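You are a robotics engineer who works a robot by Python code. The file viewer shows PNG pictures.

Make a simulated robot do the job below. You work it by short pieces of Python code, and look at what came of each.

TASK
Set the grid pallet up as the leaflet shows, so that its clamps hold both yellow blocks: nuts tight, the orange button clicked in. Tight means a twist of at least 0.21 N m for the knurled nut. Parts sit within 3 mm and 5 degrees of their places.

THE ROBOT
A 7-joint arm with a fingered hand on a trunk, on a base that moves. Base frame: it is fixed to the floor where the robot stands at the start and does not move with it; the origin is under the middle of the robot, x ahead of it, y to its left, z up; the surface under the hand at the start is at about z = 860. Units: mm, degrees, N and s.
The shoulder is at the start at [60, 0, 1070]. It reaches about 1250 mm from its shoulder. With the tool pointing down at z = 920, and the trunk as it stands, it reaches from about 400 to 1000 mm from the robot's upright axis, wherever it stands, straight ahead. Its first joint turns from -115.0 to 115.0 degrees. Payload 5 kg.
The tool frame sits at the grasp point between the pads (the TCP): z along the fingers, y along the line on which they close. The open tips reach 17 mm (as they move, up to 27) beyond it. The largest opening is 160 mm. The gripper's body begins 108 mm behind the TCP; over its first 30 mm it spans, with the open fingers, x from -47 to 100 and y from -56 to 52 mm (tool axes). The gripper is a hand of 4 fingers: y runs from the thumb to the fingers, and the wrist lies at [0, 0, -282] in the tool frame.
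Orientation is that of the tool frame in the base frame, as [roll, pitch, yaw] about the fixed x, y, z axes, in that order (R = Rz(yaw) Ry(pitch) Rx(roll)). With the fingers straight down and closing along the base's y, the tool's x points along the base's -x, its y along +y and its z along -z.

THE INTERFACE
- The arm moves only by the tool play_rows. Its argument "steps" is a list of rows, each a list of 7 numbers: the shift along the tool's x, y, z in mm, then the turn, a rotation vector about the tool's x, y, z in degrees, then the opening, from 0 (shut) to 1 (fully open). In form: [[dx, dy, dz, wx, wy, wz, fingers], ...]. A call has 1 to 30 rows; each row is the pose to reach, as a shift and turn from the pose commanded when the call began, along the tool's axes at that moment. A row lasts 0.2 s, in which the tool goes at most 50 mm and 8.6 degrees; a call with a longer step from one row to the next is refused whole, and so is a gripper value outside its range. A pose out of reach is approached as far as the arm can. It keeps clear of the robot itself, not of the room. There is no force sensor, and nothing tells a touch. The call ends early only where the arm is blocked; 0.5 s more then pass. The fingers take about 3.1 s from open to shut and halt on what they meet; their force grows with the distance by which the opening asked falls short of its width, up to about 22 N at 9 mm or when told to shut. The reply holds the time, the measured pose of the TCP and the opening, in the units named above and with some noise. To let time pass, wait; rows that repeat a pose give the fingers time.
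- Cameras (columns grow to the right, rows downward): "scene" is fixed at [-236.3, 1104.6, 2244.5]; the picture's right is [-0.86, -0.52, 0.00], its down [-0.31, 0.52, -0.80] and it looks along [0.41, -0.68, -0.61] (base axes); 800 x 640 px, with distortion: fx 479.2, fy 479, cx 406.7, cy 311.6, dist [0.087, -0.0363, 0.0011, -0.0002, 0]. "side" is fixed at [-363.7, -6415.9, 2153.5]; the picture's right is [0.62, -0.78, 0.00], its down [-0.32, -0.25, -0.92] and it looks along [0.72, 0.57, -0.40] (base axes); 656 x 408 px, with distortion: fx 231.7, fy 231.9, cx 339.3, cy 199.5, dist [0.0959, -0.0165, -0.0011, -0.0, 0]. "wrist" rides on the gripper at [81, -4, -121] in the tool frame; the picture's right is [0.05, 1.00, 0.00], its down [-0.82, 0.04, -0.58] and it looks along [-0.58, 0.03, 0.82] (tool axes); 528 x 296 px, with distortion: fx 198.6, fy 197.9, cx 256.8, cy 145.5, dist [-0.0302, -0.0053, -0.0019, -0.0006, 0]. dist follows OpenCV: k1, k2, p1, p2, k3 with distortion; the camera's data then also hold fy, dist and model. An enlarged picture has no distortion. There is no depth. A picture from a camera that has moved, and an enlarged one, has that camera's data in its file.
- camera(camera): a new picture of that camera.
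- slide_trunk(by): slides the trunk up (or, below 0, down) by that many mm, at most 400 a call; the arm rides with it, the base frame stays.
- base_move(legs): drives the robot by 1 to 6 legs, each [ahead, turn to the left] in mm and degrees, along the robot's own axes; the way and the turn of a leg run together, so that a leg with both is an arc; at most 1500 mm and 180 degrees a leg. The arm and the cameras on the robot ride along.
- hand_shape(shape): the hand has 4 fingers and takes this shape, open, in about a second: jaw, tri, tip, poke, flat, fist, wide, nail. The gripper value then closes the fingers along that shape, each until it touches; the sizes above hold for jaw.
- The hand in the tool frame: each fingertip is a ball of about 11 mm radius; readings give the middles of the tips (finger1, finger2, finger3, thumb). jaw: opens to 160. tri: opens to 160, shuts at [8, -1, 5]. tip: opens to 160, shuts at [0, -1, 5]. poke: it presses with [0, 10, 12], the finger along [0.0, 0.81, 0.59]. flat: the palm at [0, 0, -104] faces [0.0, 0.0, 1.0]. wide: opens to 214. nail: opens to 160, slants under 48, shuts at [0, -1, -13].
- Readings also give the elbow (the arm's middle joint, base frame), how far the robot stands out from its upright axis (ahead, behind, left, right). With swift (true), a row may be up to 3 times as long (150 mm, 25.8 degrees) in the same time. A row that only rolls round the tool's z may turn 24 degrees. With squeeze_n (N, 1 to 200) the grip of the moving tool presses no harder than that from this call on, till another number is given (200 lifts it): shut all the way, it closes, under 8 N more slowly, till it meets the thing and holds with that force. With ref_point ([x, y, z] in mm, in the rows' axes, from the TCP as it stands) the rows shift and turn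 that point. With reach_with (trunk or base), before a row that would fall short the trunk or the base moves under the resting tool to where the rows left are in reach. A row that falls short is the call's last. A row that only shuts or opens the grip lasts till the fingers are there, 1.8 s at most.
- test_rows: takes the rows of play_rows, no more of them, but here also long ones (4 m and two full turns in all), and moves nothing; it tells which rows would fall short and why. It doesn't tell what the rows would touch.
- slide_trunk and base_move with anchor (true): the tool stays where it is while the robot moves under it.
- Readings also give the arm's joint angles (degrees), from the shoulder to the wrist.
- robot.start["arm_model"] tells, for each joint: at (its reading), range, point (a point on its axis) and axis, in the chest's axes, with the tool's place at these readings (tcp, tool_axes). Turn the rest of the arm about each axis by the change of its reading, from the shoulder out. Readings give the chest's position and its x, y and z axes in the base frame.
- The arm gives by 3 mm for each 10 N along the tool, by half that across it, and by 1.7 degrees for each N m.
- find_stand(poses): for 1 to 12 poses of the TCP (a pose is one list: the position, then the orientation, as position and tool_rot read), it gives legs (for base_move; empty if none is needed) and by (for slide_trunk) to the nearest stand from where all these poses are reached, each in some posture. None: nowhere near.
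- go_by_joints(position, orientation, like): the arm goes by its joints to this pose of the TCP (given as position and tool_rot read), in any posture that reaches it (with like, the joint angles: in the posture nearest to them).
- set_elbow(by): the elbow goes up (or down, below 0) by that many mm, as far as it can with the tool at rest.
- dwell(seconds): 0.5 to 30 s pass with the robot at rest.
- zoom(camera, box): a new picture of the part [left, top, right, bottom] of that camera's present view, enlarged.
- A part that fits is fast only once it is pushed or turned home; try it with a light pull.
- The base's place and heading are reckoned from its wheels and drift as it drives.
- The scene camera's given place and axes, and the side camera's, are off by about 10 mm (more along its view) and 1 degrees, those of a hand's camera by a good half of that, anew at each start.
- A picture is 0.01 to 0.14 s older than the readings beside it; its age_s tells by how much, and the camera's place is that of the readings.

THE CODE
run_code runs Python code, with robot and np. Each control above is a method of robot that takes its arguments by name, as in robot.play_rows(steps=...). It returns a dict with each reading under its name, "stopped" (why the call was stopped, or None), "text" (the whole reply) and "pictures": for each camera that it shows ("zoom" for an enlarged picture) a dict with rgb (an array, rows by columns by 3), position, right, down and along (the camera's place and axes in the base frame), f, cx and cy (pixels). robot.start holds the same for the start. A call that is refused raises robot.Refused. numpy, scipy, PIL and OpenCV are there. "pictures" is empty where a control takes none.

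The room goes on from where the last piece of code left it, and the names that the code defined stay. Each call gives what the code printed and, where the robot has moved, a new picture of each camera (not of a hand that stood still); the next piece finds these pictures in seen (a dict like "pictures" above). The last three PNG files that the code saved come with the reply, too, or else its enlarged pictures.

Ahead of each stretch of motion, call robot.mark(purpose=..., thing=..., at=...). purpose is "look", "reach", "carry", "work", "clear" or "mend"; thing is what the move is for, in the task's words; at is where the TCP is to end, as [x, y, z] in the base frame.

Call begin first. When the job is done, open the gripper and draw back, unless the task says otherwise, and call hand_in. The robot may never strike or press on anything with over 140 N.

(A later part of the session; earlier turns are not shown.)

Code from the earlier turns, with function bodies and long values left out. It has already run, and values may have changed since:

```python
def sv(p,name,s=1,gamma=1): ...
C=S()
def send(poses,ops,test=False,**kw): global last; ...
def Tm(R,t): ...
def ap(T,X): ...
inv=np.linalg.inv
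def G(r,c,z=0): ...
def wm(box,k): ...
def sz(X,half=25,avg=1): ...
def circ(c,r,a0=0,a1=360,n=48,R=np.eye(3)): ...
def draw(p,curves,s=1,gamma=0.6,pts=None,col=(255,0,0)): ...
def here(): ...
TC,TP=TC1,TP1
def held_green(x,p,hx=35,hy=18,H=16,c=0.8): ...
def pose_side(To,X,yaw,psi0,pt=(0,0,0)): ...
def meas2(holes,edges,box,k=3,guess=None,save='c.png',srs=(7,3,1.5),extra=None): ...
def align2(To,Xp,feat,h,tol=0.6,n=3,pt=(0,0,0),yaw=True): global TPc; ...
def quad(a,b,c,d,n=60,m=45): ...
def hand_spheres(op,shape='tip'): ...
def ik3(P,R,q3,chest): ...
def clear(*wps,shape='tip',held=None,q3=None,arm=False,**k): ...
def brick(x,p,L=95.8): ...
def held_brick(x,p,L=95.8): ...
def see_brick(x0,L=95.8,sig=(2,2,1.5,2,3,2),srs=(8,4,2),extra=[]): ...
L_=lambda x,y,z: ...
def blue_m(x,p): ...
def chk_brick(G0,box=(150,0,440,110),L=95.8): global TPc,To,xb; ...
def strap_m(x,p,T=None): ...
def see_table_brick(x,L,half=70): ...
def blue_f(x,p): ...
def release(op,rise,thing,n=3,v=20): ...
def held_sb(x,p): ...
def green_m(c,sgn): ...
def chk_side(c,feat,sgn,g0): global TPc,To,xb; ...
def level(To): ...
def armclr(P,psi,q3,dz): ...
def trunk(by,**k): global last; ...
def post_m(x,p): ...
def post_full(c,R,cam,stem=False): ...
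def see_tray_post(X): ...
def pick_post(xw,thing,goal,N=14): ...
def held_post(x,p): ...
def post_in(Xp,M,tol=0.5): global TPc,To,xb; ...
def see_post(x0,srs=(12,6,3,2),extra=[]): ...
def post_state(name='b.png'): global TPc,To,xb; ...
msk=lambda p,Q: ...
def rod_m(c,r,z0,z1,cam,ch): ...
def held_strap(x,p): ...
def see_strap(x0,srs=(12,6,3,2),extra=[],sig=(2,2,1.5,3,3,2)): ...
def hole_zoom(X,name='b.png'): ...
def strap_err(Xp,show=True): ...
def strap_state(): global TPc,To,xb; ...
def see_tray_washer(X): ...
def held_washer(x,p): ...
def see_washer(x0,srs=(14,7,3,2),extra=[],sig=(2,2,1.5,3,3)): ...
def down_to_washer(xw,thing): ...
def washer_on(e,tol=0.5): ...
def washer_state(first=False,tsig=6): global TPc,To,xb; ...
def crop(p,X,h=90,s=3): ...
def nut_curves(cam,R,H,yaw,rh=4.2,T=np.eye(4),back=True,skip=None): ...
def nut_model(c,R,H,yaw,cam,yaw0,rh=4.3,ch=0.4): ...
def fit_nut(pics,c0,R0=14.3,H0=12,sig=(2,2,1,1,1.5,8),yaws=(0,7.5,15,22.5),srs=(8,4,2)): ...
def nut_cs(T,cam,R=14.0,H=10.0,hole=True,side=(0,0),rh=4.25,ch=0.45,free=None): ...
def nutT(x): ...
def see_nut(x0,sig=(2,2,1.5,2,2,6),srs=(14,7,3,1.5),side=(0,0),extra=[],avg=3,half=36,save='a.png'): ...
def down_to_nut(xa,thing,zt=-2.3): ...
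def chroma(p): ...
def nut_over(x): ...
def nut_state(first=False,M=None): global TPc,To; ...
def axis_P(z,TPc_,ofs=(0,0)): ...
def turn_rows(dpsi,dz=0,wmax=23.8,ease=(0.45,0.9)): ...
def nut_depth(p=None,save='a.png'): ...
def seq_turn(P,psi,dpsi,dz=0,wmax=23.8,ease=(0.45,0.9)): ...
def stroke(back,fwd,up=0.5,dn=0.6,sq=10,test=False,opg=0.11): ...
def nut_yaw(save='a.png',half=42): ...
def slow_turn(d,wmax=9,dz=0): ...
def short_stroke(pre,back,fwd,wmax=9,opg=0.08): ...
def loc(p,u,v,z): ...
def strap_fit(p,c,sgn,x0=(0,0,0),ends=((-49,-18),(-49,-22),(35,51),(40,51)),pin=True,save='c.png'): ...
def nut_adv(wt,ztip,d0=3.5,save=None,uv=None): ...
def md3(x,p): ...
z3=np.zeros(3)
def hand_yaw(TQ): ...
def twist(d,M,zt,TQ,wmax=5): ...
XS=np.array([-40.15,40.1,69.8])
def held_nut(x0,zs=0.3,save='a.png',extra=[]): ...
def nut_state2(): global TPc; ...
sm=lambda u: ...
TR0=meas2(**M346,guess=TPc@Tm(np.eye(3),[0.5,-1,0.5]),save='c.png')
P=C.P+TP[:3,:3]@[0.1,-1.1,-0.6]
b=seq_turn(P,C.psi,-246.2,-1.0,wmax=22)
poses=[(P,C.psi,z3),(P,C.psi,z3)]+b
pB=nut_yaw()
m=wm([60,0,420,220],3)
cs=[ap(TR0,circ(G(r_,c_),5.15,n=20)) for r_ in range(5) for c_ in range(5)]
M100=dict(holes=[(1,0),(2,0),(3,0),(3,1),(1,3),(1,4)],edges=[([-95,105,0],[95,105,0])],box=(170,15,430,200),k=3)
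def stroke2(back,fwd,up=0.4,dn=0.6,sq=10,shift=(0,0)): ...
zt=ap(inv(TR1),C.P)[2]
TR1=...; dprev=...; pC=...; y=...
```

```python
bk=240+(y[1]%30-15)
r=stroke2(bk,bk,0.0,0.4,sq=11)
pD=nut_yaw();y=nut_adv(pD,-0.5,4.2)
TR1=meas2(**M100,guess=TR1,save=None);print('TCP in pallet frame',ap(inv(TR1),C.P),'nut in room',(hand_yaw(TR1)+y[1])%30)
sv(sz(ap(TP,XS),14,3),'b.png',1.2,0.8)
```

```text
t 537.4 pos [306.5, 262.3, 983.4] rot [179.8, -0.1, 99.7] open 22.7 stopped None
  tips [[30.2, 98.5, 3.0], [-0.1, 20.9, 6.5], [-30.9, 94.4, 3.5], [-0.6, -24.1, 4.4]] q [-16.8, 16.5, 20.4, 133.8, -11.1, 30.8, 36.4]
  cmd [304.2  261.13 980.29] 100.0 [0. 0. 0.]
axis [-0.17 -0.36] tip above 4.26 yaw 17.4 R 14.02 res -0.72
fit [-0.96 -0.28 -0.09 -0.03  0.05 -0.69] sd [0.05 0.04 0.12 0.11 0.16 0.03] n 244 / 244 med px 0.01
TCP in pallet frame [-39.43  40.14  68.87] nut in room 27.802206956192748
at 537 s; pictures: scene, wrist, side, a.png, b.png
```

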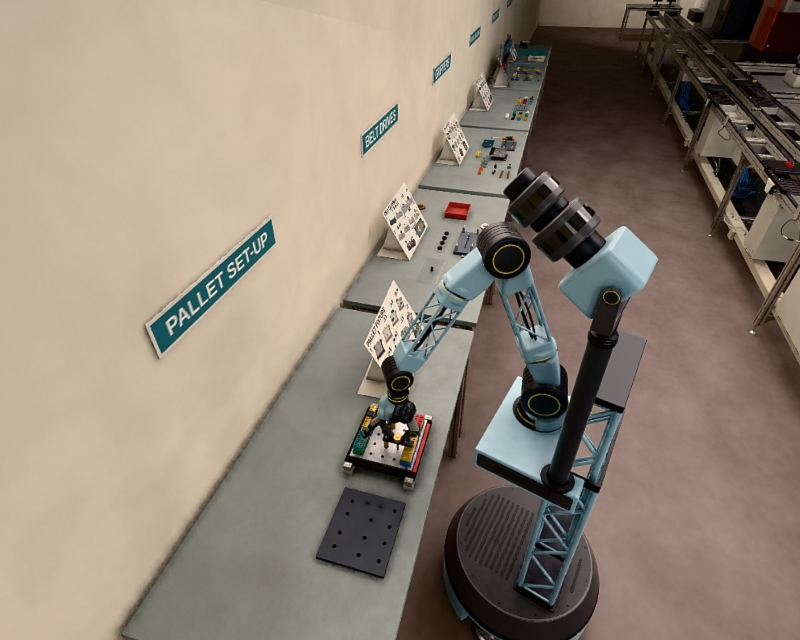

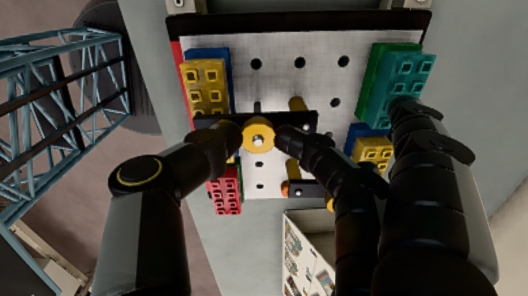

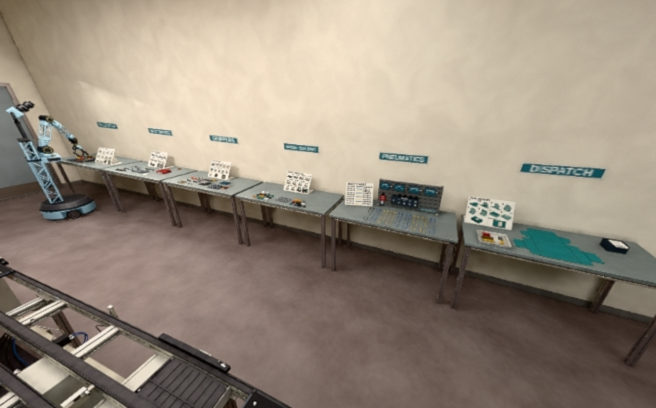

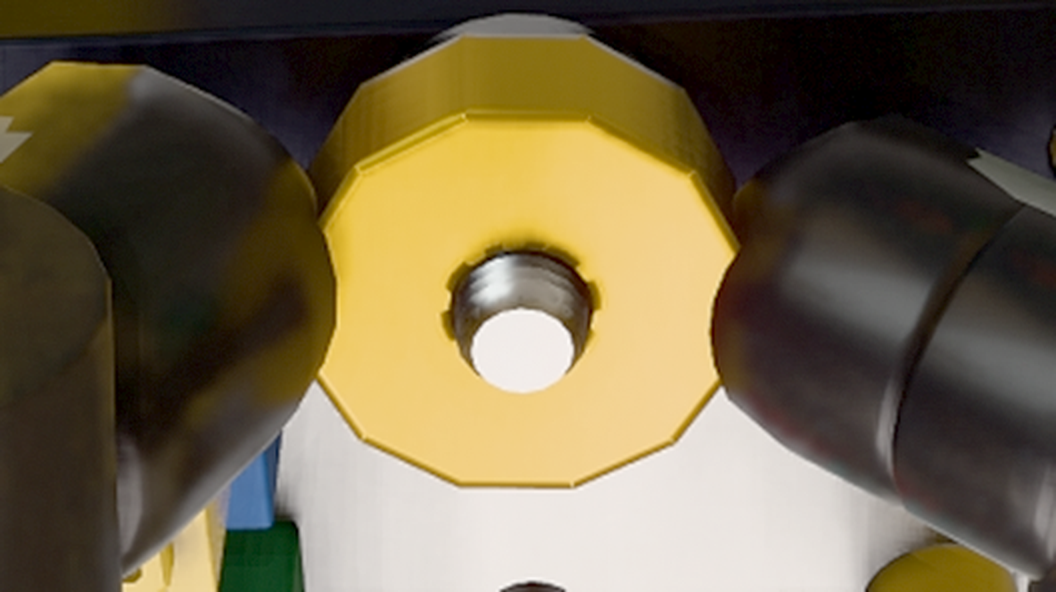

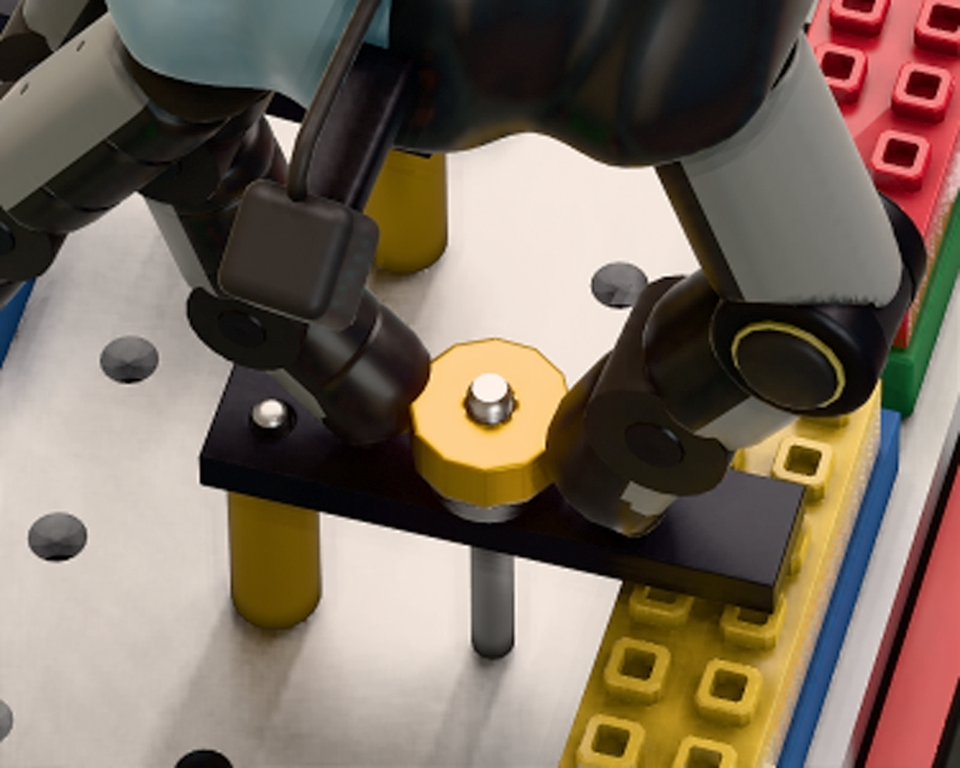

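```python
P0=C.P+TP[:3,:3]@[-0.2,0,0]
dps=np.cumsum([10,22,23.8,23.8,19,12,8,4.2]);dz=np.cumsum([0,0,0,0,-0.7,-1.2,-1.2,-0.6])
a=[(P0+[0,0,z],C.psi+d_,z3) for d_,z in zip(dps,dz)]
poses=[(P0,C.psi,z3)]+a+[a[-1]];ops=[0.235]*(1+len(a))+[0.0]
r=send(poses,ops,squeeze_n=200)
M222=dict(holes=[(1,4),(1,3),(1,2),(1,0)],edges=[([-95,105,0],[-50,105,0])],box=(100,0,350,170),k=3)
TS0=meas2(**M222,guess=TR1,save='c.png',srs=(9,4,2,1.5))
print('TCP in pallet frame',ap(inv(TS0),C.P),'true psi',hand_yaw(TS0)%360)
pH=nut_yaw();y=nut_adv(pH,-3.9,4.3);print('nut yaw in room',(hand_yaw(TS0)+y[1])%30)
```

```text
t 541.9 pos [304.8, 262.6, 979.6] rot [-179.9, 0.0, -137.3] open 22.8 stopped None
  tips [[30.2, 113.7, -6.2], [0.7, 19.6, 5.3], [-30.6, 112.8, -6.1], [0.0, -24.1, 2.3]] q [8.4, 23.4, 50.0, 133.7, -32.2, 35.1, -66.2]
  cmd [304.01 261.07 976.59] 222.8 [0. 0. 0.]
fit [ 1.01  0.07 -0.37  0.08  0.01  0.52] sd [0.07 0.06 0.22 0.13 0.22 0.07] n 130 / 130 med px 0.02
TCP in pallet frame [-40.27  40.54  65.47] true psi 222.71324355335292
axis [ 0.11 -0.53] tip above 4.83 yaw 13.6 R 14.38 res -0.60
nut yaw in room 26.33625089678486
at 542 s; pictures: scene, wrist, side, c.png, a.png
```

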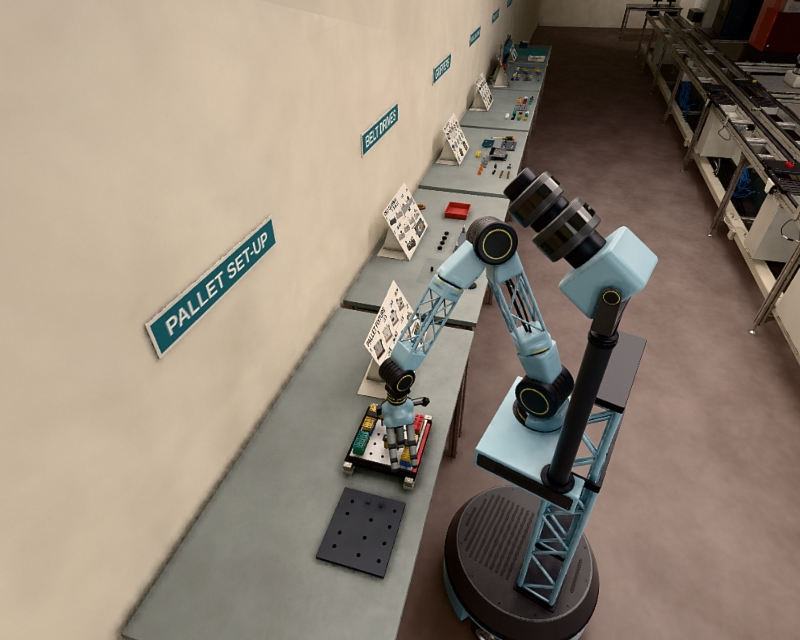

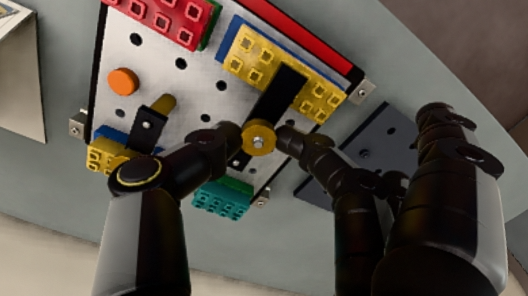

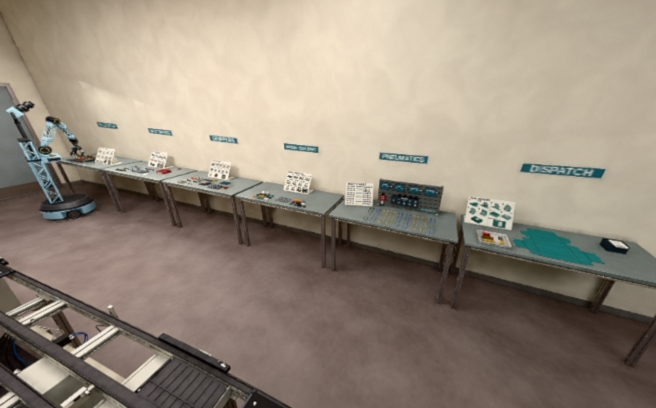

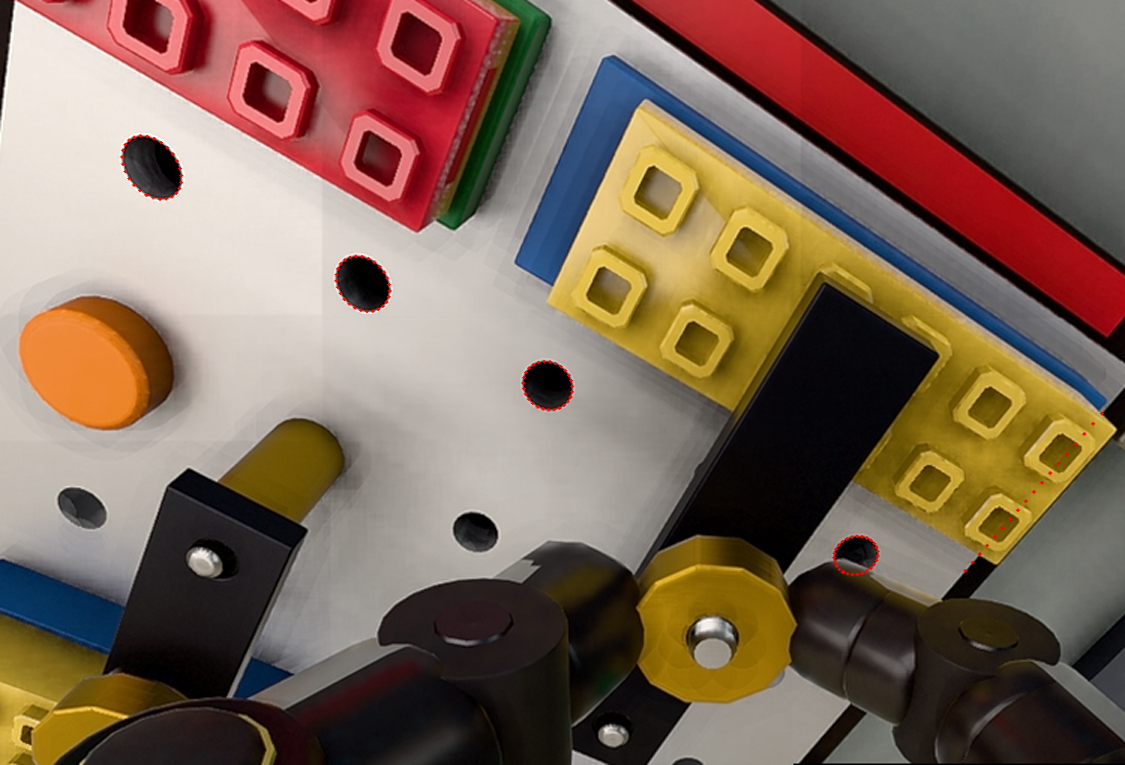

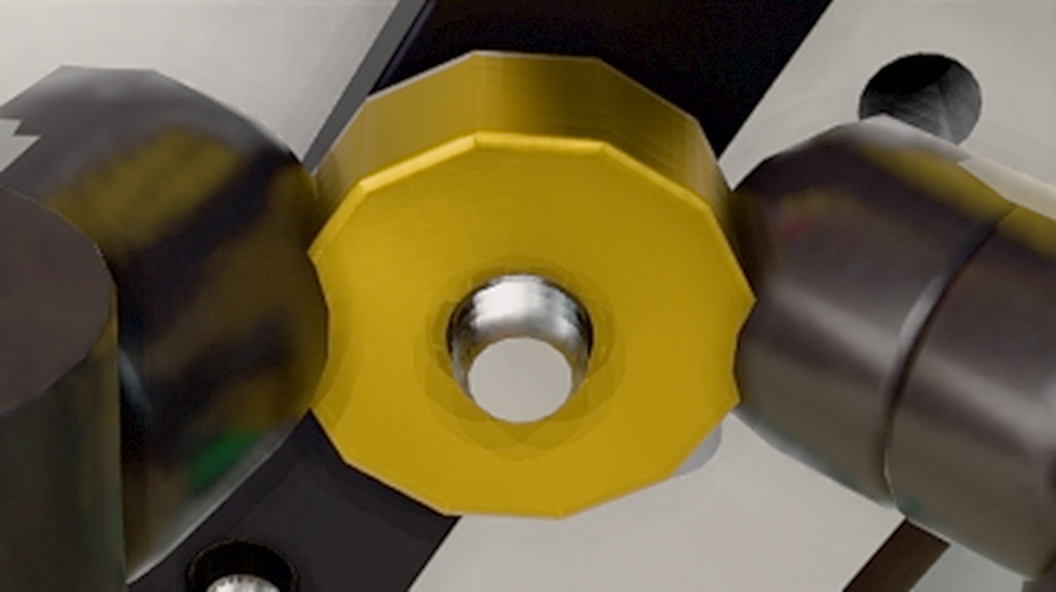

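```python
M195=dict(holes=[(1,4),(1,3),(1,2),(1,0)],edges=[([-100,-105,0],[-95,-105,0])][:0]+[([-60,105,0],[-40,105,0])],box=(110,25,350,170),k=3)
TS1=twist(28,M195,-3.9,TS0,wmax=7)
```

```text
t 543.4 pos [305.0, 263.0, 979.7] rot [-179.7, 0.0, -165.1] open 22.9 stopped None
  tips [[30.0, 94.6, 4.3], [0.7, 19.6, 5.3], [-29.2, 95.9, 4.1], [0.0, -24.1, 2.3]] q [2.3, 21.1, 42.8, 133.5, -26.7, 33.6, -43.6]
  cmd [304.01 261.07 976.59] 194.8 [0. 0. 0.]
fit [-0.43 -0.64  0.12 -0.02  0.02 -0.25] sd [0.07 0.06 0.22 0.13 0.24 0.07] n 120 / 120 med px 0.02
axis [ 0.24 -0.79] tip above 4.46 yaw 16.7 R 14.53 res -0.67
>> cmd 194.8  reading-cmd +0.10  true-cmd +0.16  nut in hand 16.7  nut in room 1.7
at 543 s; pictures: scene, wrist, side, a.png
```

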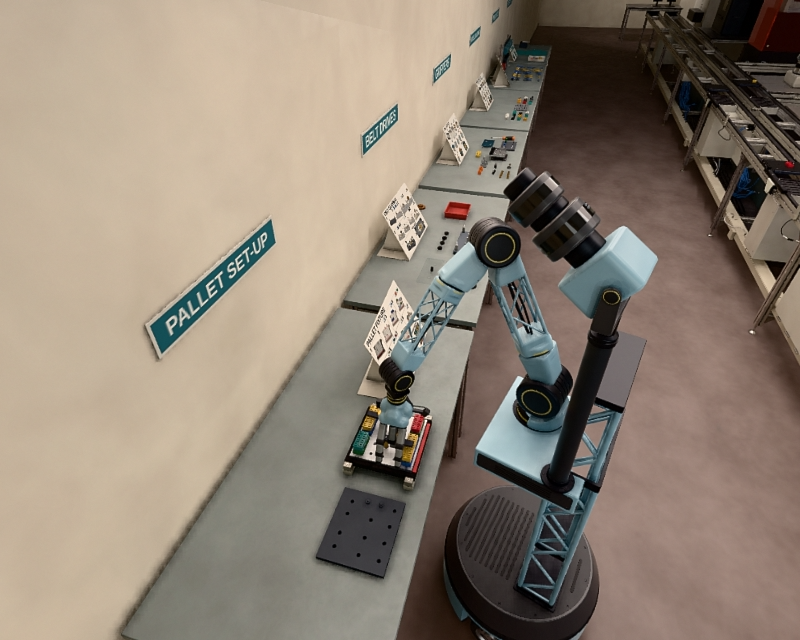

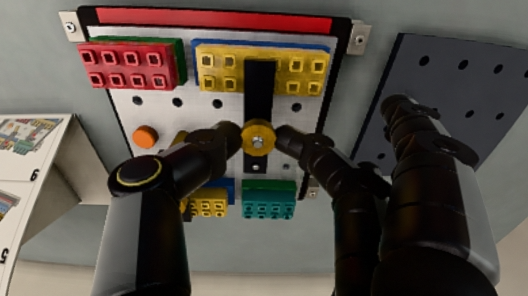

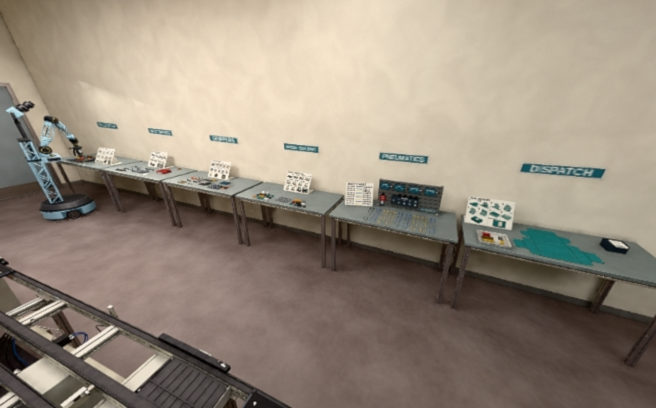

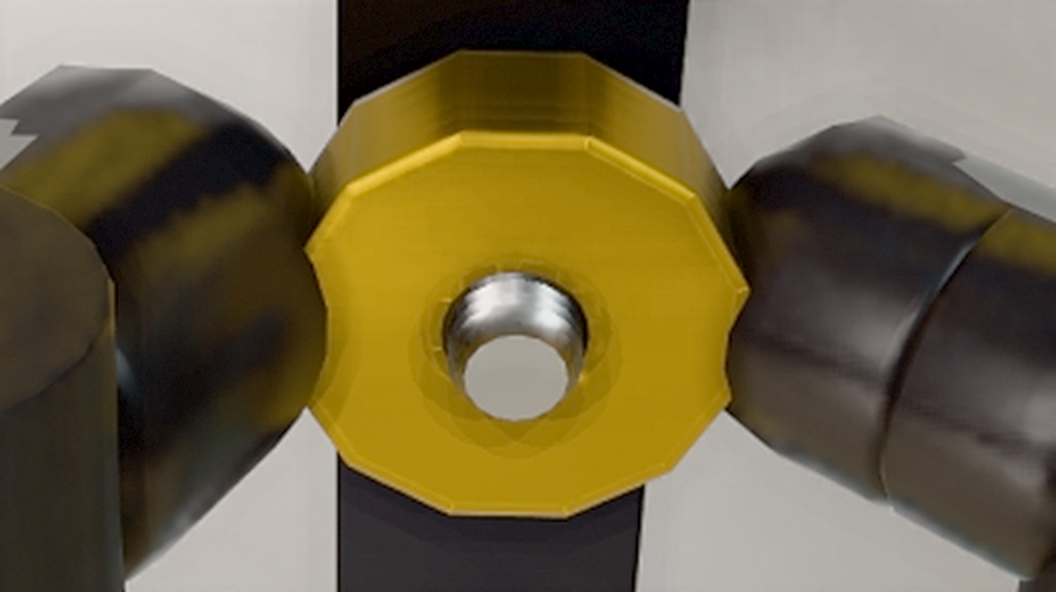

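```python
TS2=twist(12,dict(M195,box=(120,35,350,175)),-3.9,TS1,wmax=5)
```

```text
t 544.4 pos [305.0, 262.7, 979.8] rot [-179.9, 0.0, -177.0] open 22.9 stopped None
  tips [[30.0, 94.6, 4.3], [0.7, 19.6, 5.3], [-29.2, 95.9, 4.1], [0.0, -24.1, 2.3]] q [0.1, 20.3, 39.9, 133.6, -24.2, 32.9, -34.1]
  cmd [304.01 261.07 976.59] 182.8 [0. 0. 0.]
fit [-0.61 -0.36 -0.08  0.16  0.02 -0.89] sd [0.08 0.06 0.23 0.13 0.24 0.07] n 120 / 120 med px 0.03
axis [-0.01 -0.75] tip above 4.53 yaw 18.9 R 14.57 res -0.58
>> cmd 182.8  reading-cmd +0.20  true-cmd +1.05  nut in hand 18.9  nut in room 22.7
at 544 s; pictures: scene, wrist, side, a.png
```

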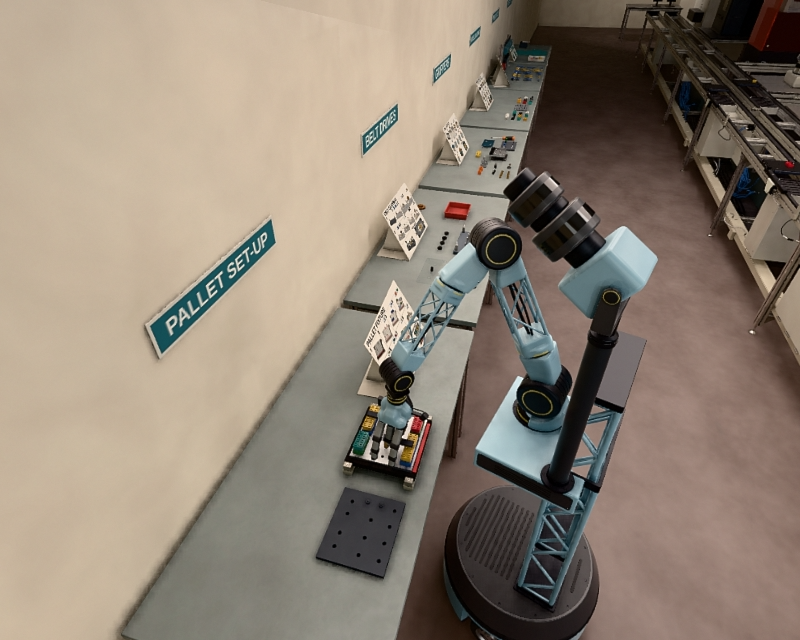

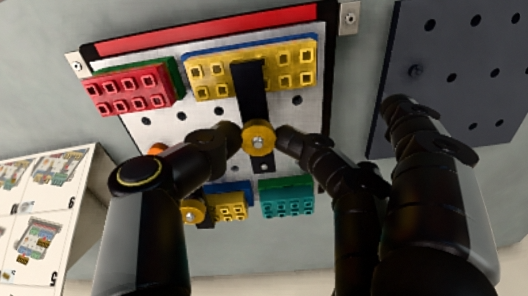

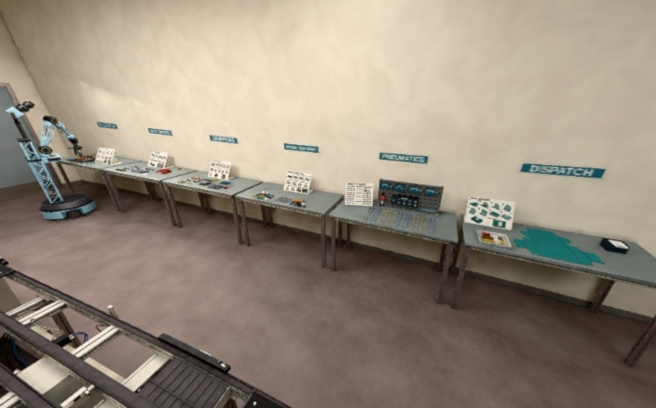

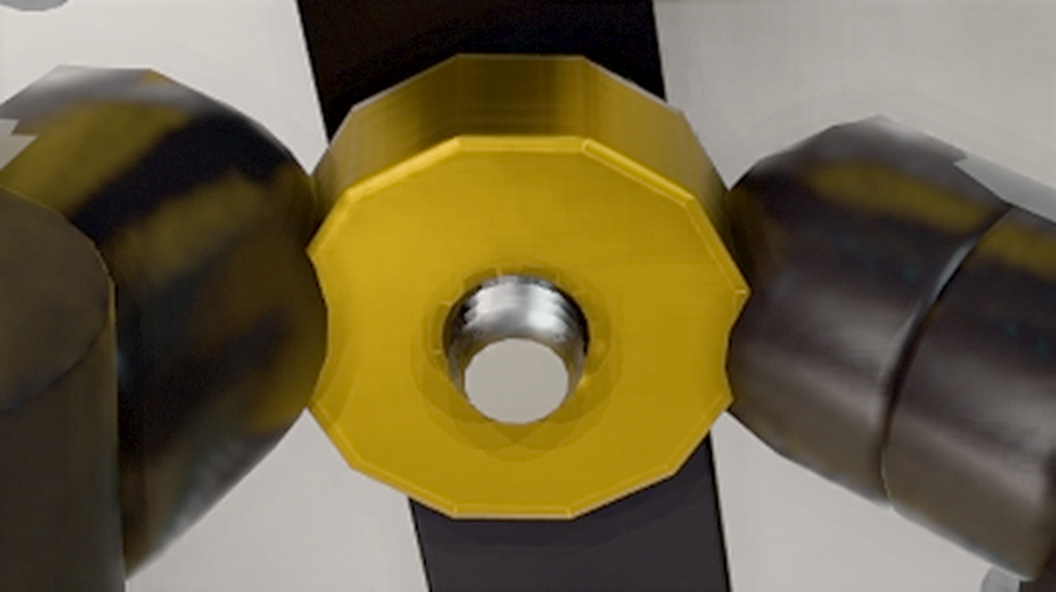

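```python
TS3=twist(10,dict(M195,holes=[(1,3),(1,2),(1,0),(1,4)],box=(130,35,350,180)),-3.9,TS2,wmax=5)
```

```text
t 545.2 pos [304.9, 262.8, 979.7] rot [179.8, 0.0, 173.2] open 22.9 stopped None
  tips [[30.0, 94.6, 4.3], [0.7, 19.6, 5.3], [-29.2, 95.9, 4.1], [0.0, -24.1, 2.3]] q [-1.9, 19.7, 37.6, 133.7, -22.3, 32.3, -26.2]
  cmd [304.01 261.07 976.59] 172.8 [0. 0. 0.]
fit [-0.03 -0.23  0.28 -0.17  0.01  0.1 ] sd [0.08 0.07 0.23 0.14 0.24 0.07] n 120 / 120 med px 0.02
axis [-0.24 -0.75] tip above 4.61 yaw 17.5 R 14.51 res -0.49
>> cmd 172.8  reading-cmd +0.40  true-cmd +0.94  nut in hand 17.5  nut in room 11.3
at 545 s; pictures: scene, wrist, side, a.png
```

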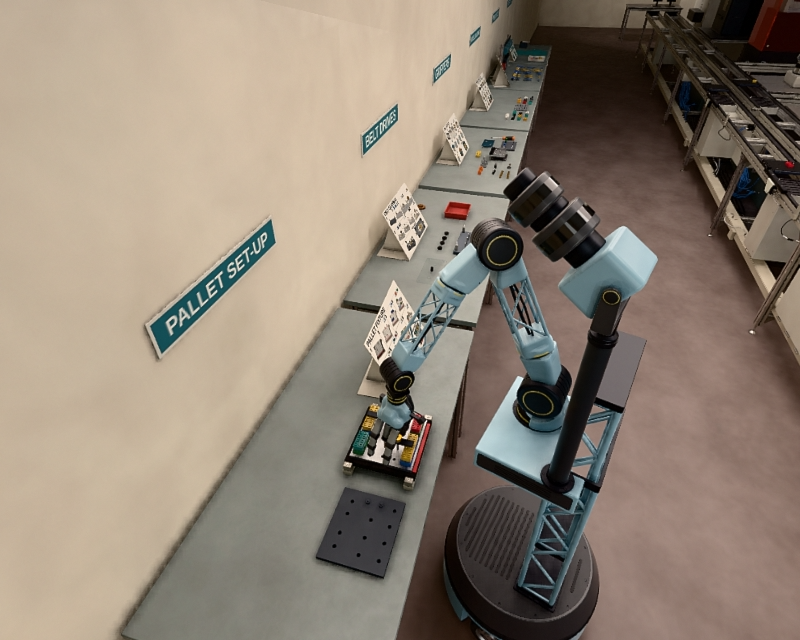

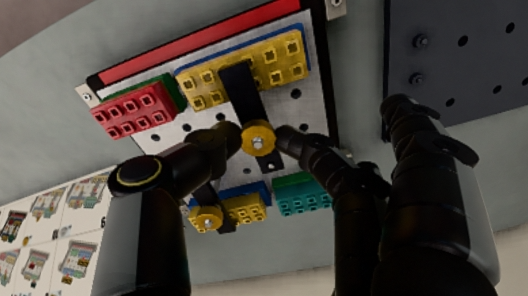

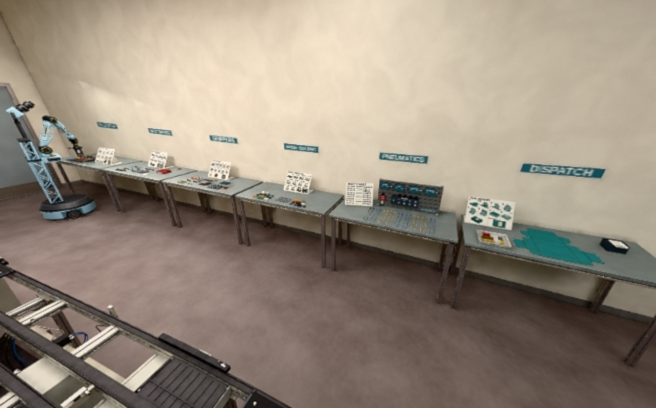

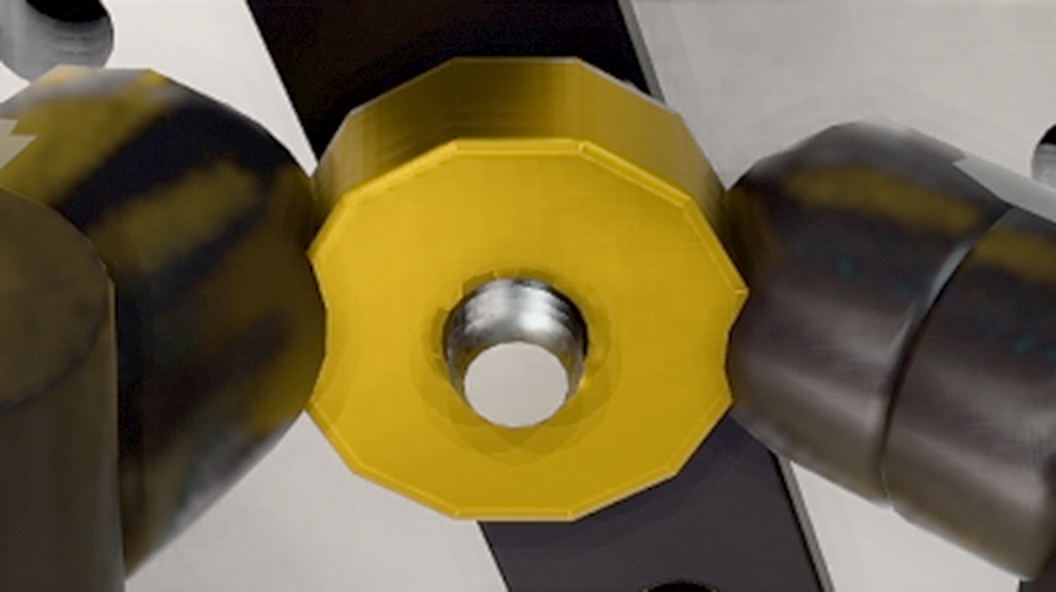

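```python
P=C.P+TP[:3,:3]@[0.0,-0.4,-0.7]
poses=[here(),(C.P*0.5+P*0.5,190.0,z3),(P,206.0,z3),(P,206.0,z3)]
r=send(poses,[0.22,0.22,0.22,0.0],squeeze_n=200)
TS4=meas2(**M222,guess=TS0,save=None,srs=(9,4,2,1.5))
print('TCP in pallet frame',ap(inv(TS4),C.P),'true psi',hand_yaw(TS4)%360)
pH=nut_yaw('b.png');y=nut_adv(pH,-4.6,4.5);print('nut yaw in room',(hand_yaw(TS4)+y[1])%30)
TS5=twist(14,M195,-4.6,TS4,wmax=5)
```

```text
t 548.5 pos [305.2, 261.6, 977.6] rot [179.9, 0.0, -154.1] open 24.5 stopped None
  tips [[31.0, 111.5, -5.1], [0.7, 19.6, 5.3], [-30.0, 111.8, -3.9], [0.0, -24.1, 2.3]] q [5.5, 22.1, 46.3, 133.8, -29.0, 33.9, -52.6]
  cmd [304.12 260.69 975.89] 206.0 [0. 0. 0.]
fit [ 0.66 -0.68  0.7   0.02  0.13  0.1 ] sd [0.08 0.06 0.24 0.13 0.23 0.07] n 130 / 130 med px 0.01
TCP in pallet frame [-40.99  40.91  63.97] true psi 205.81671059636176
axis [-0.95 -0.74] tip above 4.63 yaw 16.6 R 14.60 res -0.56
nut yaw in room 12.43343356638249
t 549.7 pos [305.5, 261.5, 977.4] rot [180.0, -0.1, -167.9] open 24.5 stopped None
  tips [[30.3, 94.9, 3.8], [0.7, 19.6, 5.3], [-30.3, 95.3, 4.3], [0.0, -24.1, 2.3]] q [2.5, 21.2, 42.7, 133.7, -26.2, 33.3, -41.4]
  cmd [304.12 260.69 975.89] 192.0 [0. 0. 0.]
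fit [-1.   -0.57 -0.28  0.06  0.01 -1.07] sd [0.07 0.06 0.22 0.13 0.24 0.07] n 120 / 120 med px 0.02
axis [-0.7  -0.51] tip above 4.57 yaw 20.7 R 14.59 res -0.74
>> cmd 192.0  reading-cmd +0.10  true-cmd +0.89  nut in hand 20.7  nut in room 3.6
at 550 s; pictures: scene, wrist, side, b.png, a.png
```

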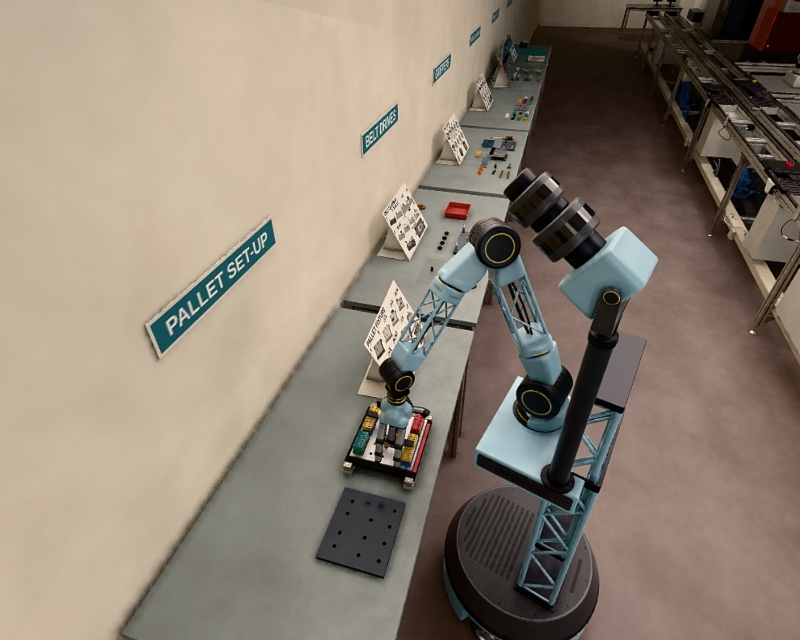

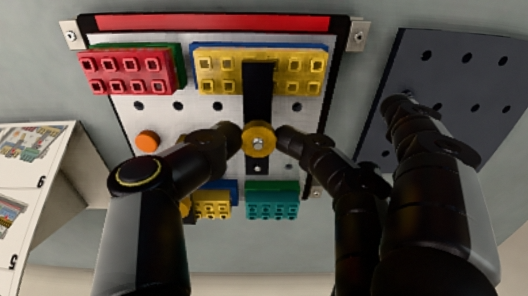

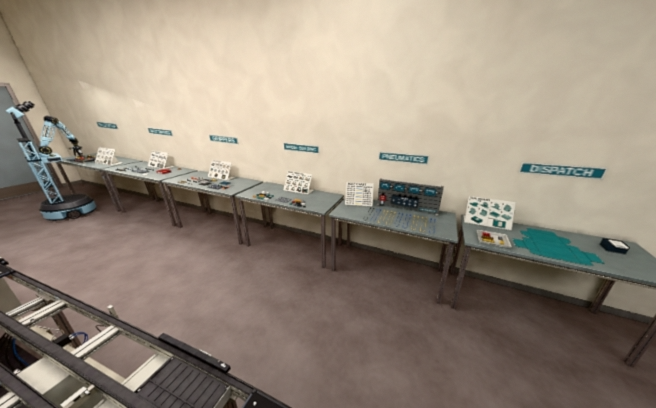

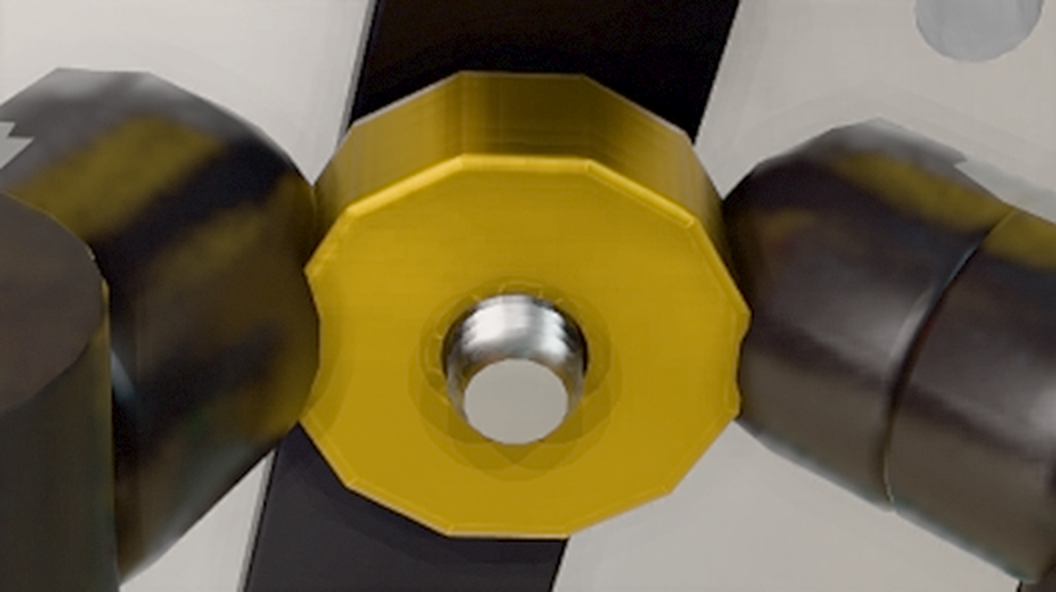

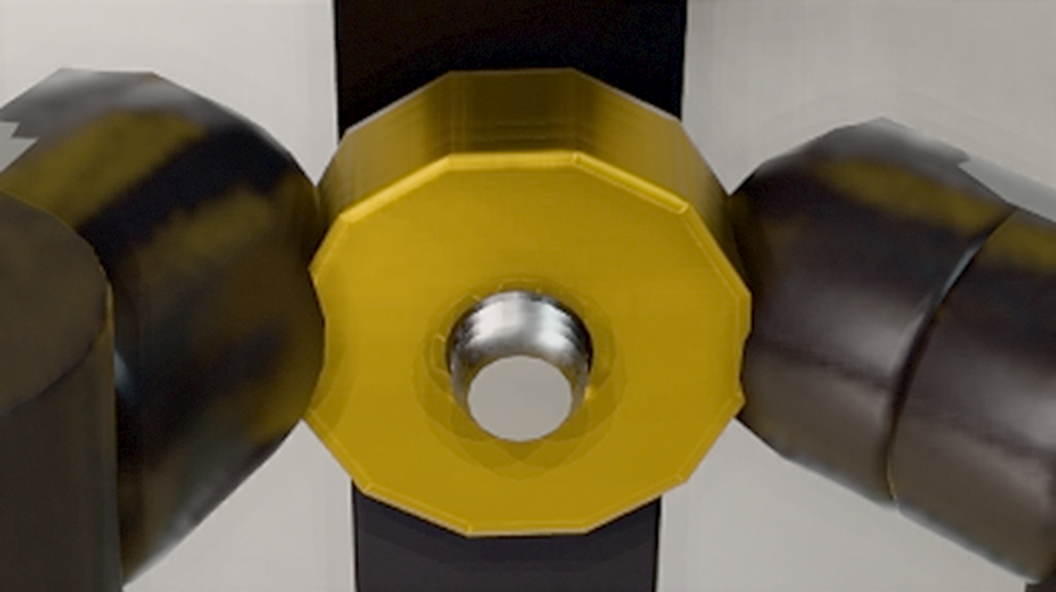

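```python
TS6=twist(9,dict(M195,box=(120,35,350,175)),-4.6,TS5,wmax=5)
```

```text
t 550.5 pos [305.7, 261.6, 977.7] rot [180.0, -0.2, -176.4] open 24.5 stopped None
  tips [[30.3, 94.9, 3.8], [0.7, 19.6, 5.3], [-30.2, 94.2, 4.7], [0.0, -24.1, 2.3]] q [0.7, 20.6, 40.5, 133.6, -24.6, 32.9, -34.5]
  cmd [304.12 260.69 975.89] 183.0 [0. 0. 0.]
fit [-0.25 -0.02 -0.19  0.1   0.01 -0.25] sd [0.08 0.06 0.22 0.13 0.24 0.07] n 120 / 120 med px 0.01
axis [-0.68 -0.57] tip above 4.65 yaw 21.6 R 14.59 res -0.62
>> cmd 183.0  reading-cmd +0.60  true-cmd +1.13  nut in hand 21.6  nut in room 25.7
at 550 s; pictures: scene, wrist, side, a.png
```

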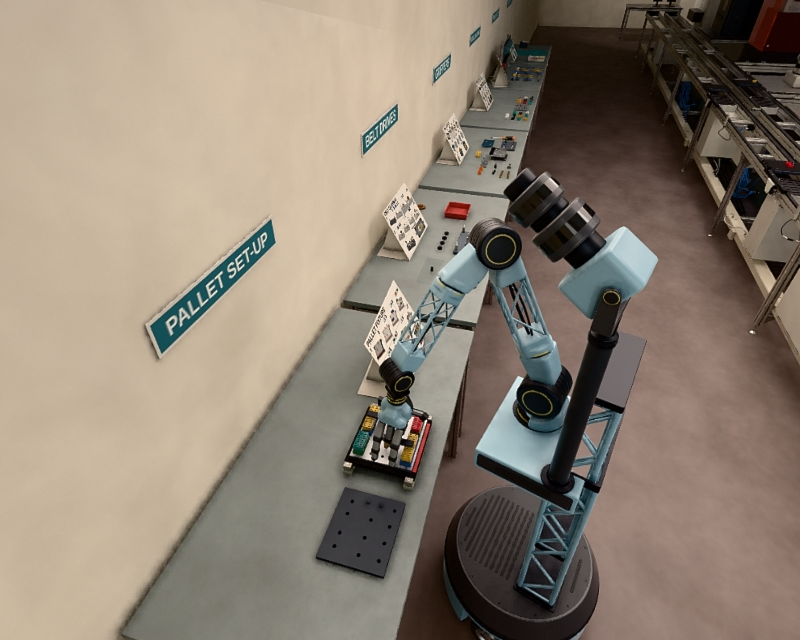

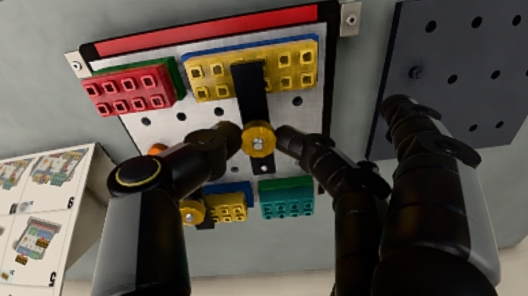

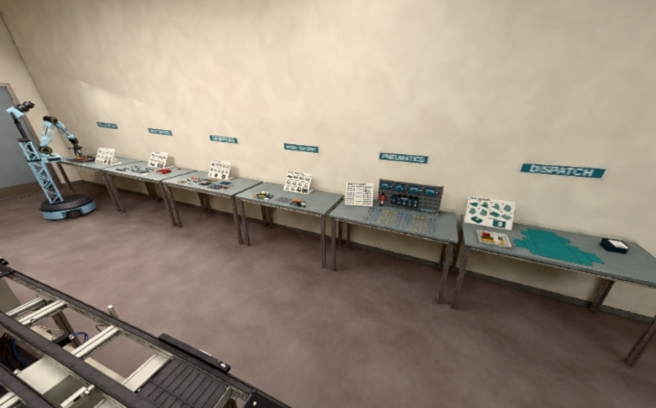

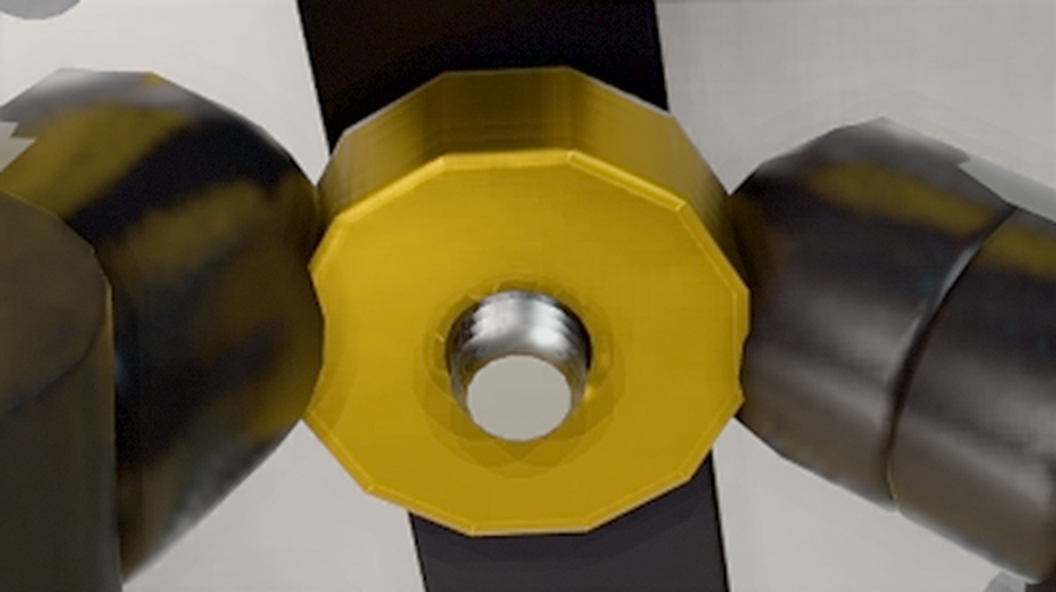

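```python
TS7=twist(10,dict(M195,box=(130,35,350,180)),-4.6,TS6,wmax=5)
```

```text
t 551.3 pos [305.5, 261.6, 977.8] rot [179.8, 0.0, 173.4] open 24.4 stopped None
  tips [[30.3, 94.9, 3.8], [0.7, 19.6, 5.3], [-30.2, 94.2, 4.7], [0.0, -24.1, 2.3]] q [-1.4, 19.8, 38.0, 133.8, -22.7, 32.3, -26.1]
  cmd [304.12 260.69 975.89] 173.0 [0. 0. 0.]
fit [-0.07  0.05  0.21 -0.14  0.01  0.08] sd [0.08 0.07 0.23 0.14 0.24 0.07] n 120 / 120 med px 0.02
axis [-0.63 -0.21] tip above 5.07 yaw 23.2 R 14.39 res -0.65
>> cmd 173.0  reading-cmd +0.40  true-cmd +1.05  nut in hand 23.2  nut in room 17.2
at 551 s; pictures: scene, wrist, side, a.png
```

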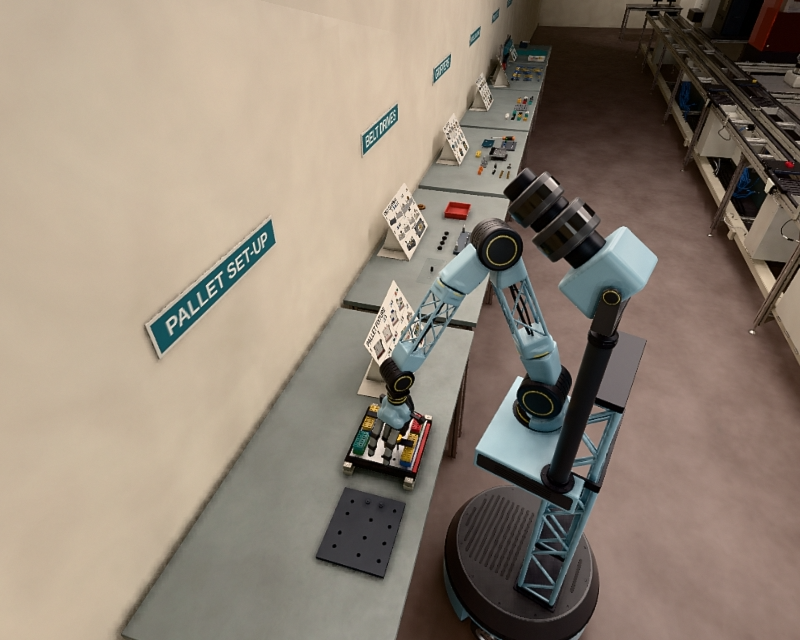

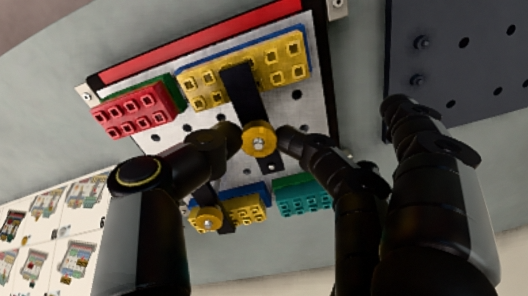

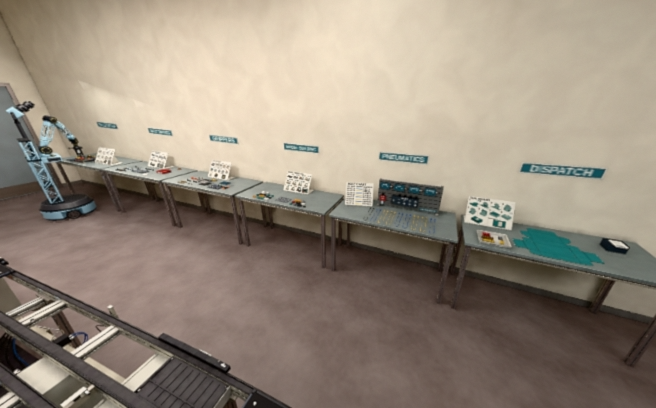

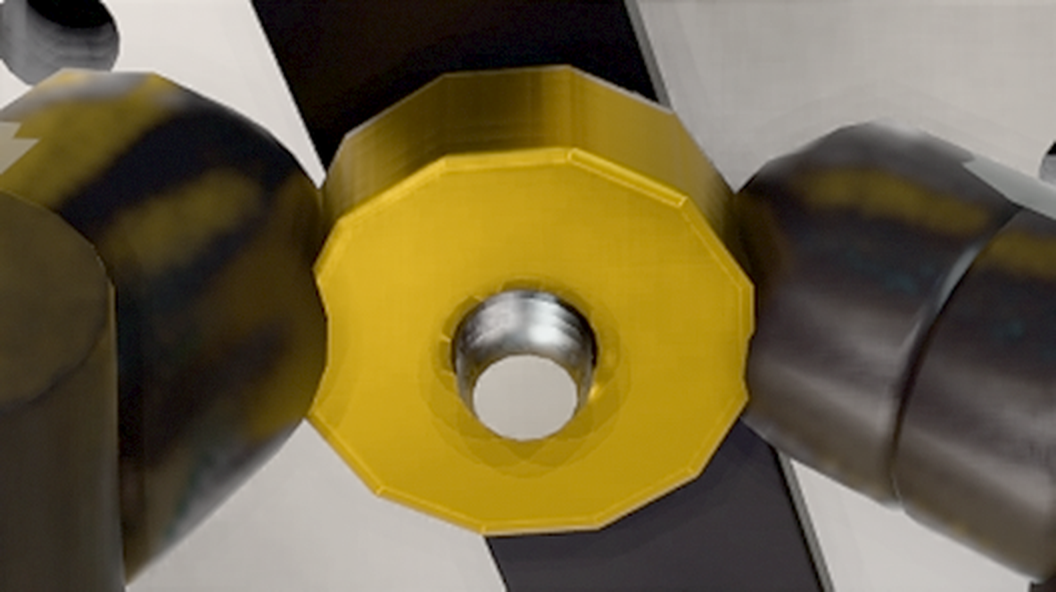

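```python
def avg_read(n=16):
    out=[]
    for i in range(n):
        q=robot.camera(camera='side')
        if 'tool_rot' in q: out.append(np.r_[q['position'],(q['tool_rot'][2]-C.psi+180)%360-180,q['joint angles'][6],q['time']])
    out=np.array(out);print(len(out),'mean',out.mean(0).round(2),'sd',out.std(0).round(2),'t',out[0,-1],out[-1,-1]);return out
q=robot.camera(camera='side');print(q.keys());print(q['text'][:400])
if 'tool_rot' in q: o=avg_read()
```

```text
dict_keys(['stopped', 'text', 'taken', 'pictures'])
taken
at 551 s; pictures: none, as the robot has not moved
```

```python
P=C.P+TP[:3,:3]@[0.4,-0.2,0.3]
poses=[here(),(C.P*0.5+P*0.5,192.0,z3),(P,210.0,z3),(P,210.0,z3)]
r=send(poses,[0.22,0.22,0.22,0.0],squeeze_n=200)
TS8=meas2(**M222,guess=TS4,save=None,srs=(9,4,2,1.5))
print('TCP in pallet frame',ap(inv(TS8),C.P),'true psi',hand_yaw(TS8)%360)
pH=nut_yaw('b.png');y=nut_adv(pH,-4.6,4.5);print('nut yaw in room',(hand_yaw(TS8)+y[1])%30)
TS9=twist(15,M195,-4.6,TS8,wmax=5)
```

```text
t 554.6 pos [306.0, 261.1, 977.2] rot [-179.9, -0.1, -149.9] open 23.7 stopped None
  tips [[29.8, 109.2, -3.3], [-0.1, 22.0, 4.5], [-30.2, 109.1, -2.5], [0.2, -22.9, 5.1]] q [5.7, 22.3, 46.5, 133.7, -29.3, 34.2, -56.5]
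  cmd [304.56 260.6  976.19] 210.0 [0. 0. 0.]
fit [-0.39  0.69 -0.18  0.02  0.02 -0.2 ] sd [0.07 0.06 0.22 0.13 0.23 0.07] n 129 / 130 med px 0.01
TCP in pallet frame [-40.36  39.91  64.42] true psi 210.0124046233322
axis [-0.22  0.28] tip above 4.69 yaw 18.0 R 14.56 res -0.46
nut yaw in room 17.996727977944403
t 555.8 pos [306.1, 261.4, 977.3] rot [-179.7, -0.1, -164.3] open 23.8 stopped None
  tips [[30.0, 99.5, 2.7], [-0.1, 22.0, 4.5], [-29.9, 98.9, 3.6], [0.2, -22.9, 5.1]] q [2.3, 21.2, 42.7, 133.5, -26.6, 33.6, -44.5]
  cmd [304.56 260.6  976.19] 195.0 [0. 0. 0.]
fit [-0.79 -1.15  0.03 -0.02  0.   -1.11] sd [0.07 0.06 0.22 0.13 0.24 0.07] n 120 / 120 med px 0.0
axis [0.   0.08] tip above 4.61 yaw 24.5 R 14.56 res -0.75
>> cmd 195.0  reading-cmd +0.70  true-cmd +1.12  nut in hand 24.5  nut in room 10.6
at 556 s; pictures: scene, wrist, side, b.png, a.png
```

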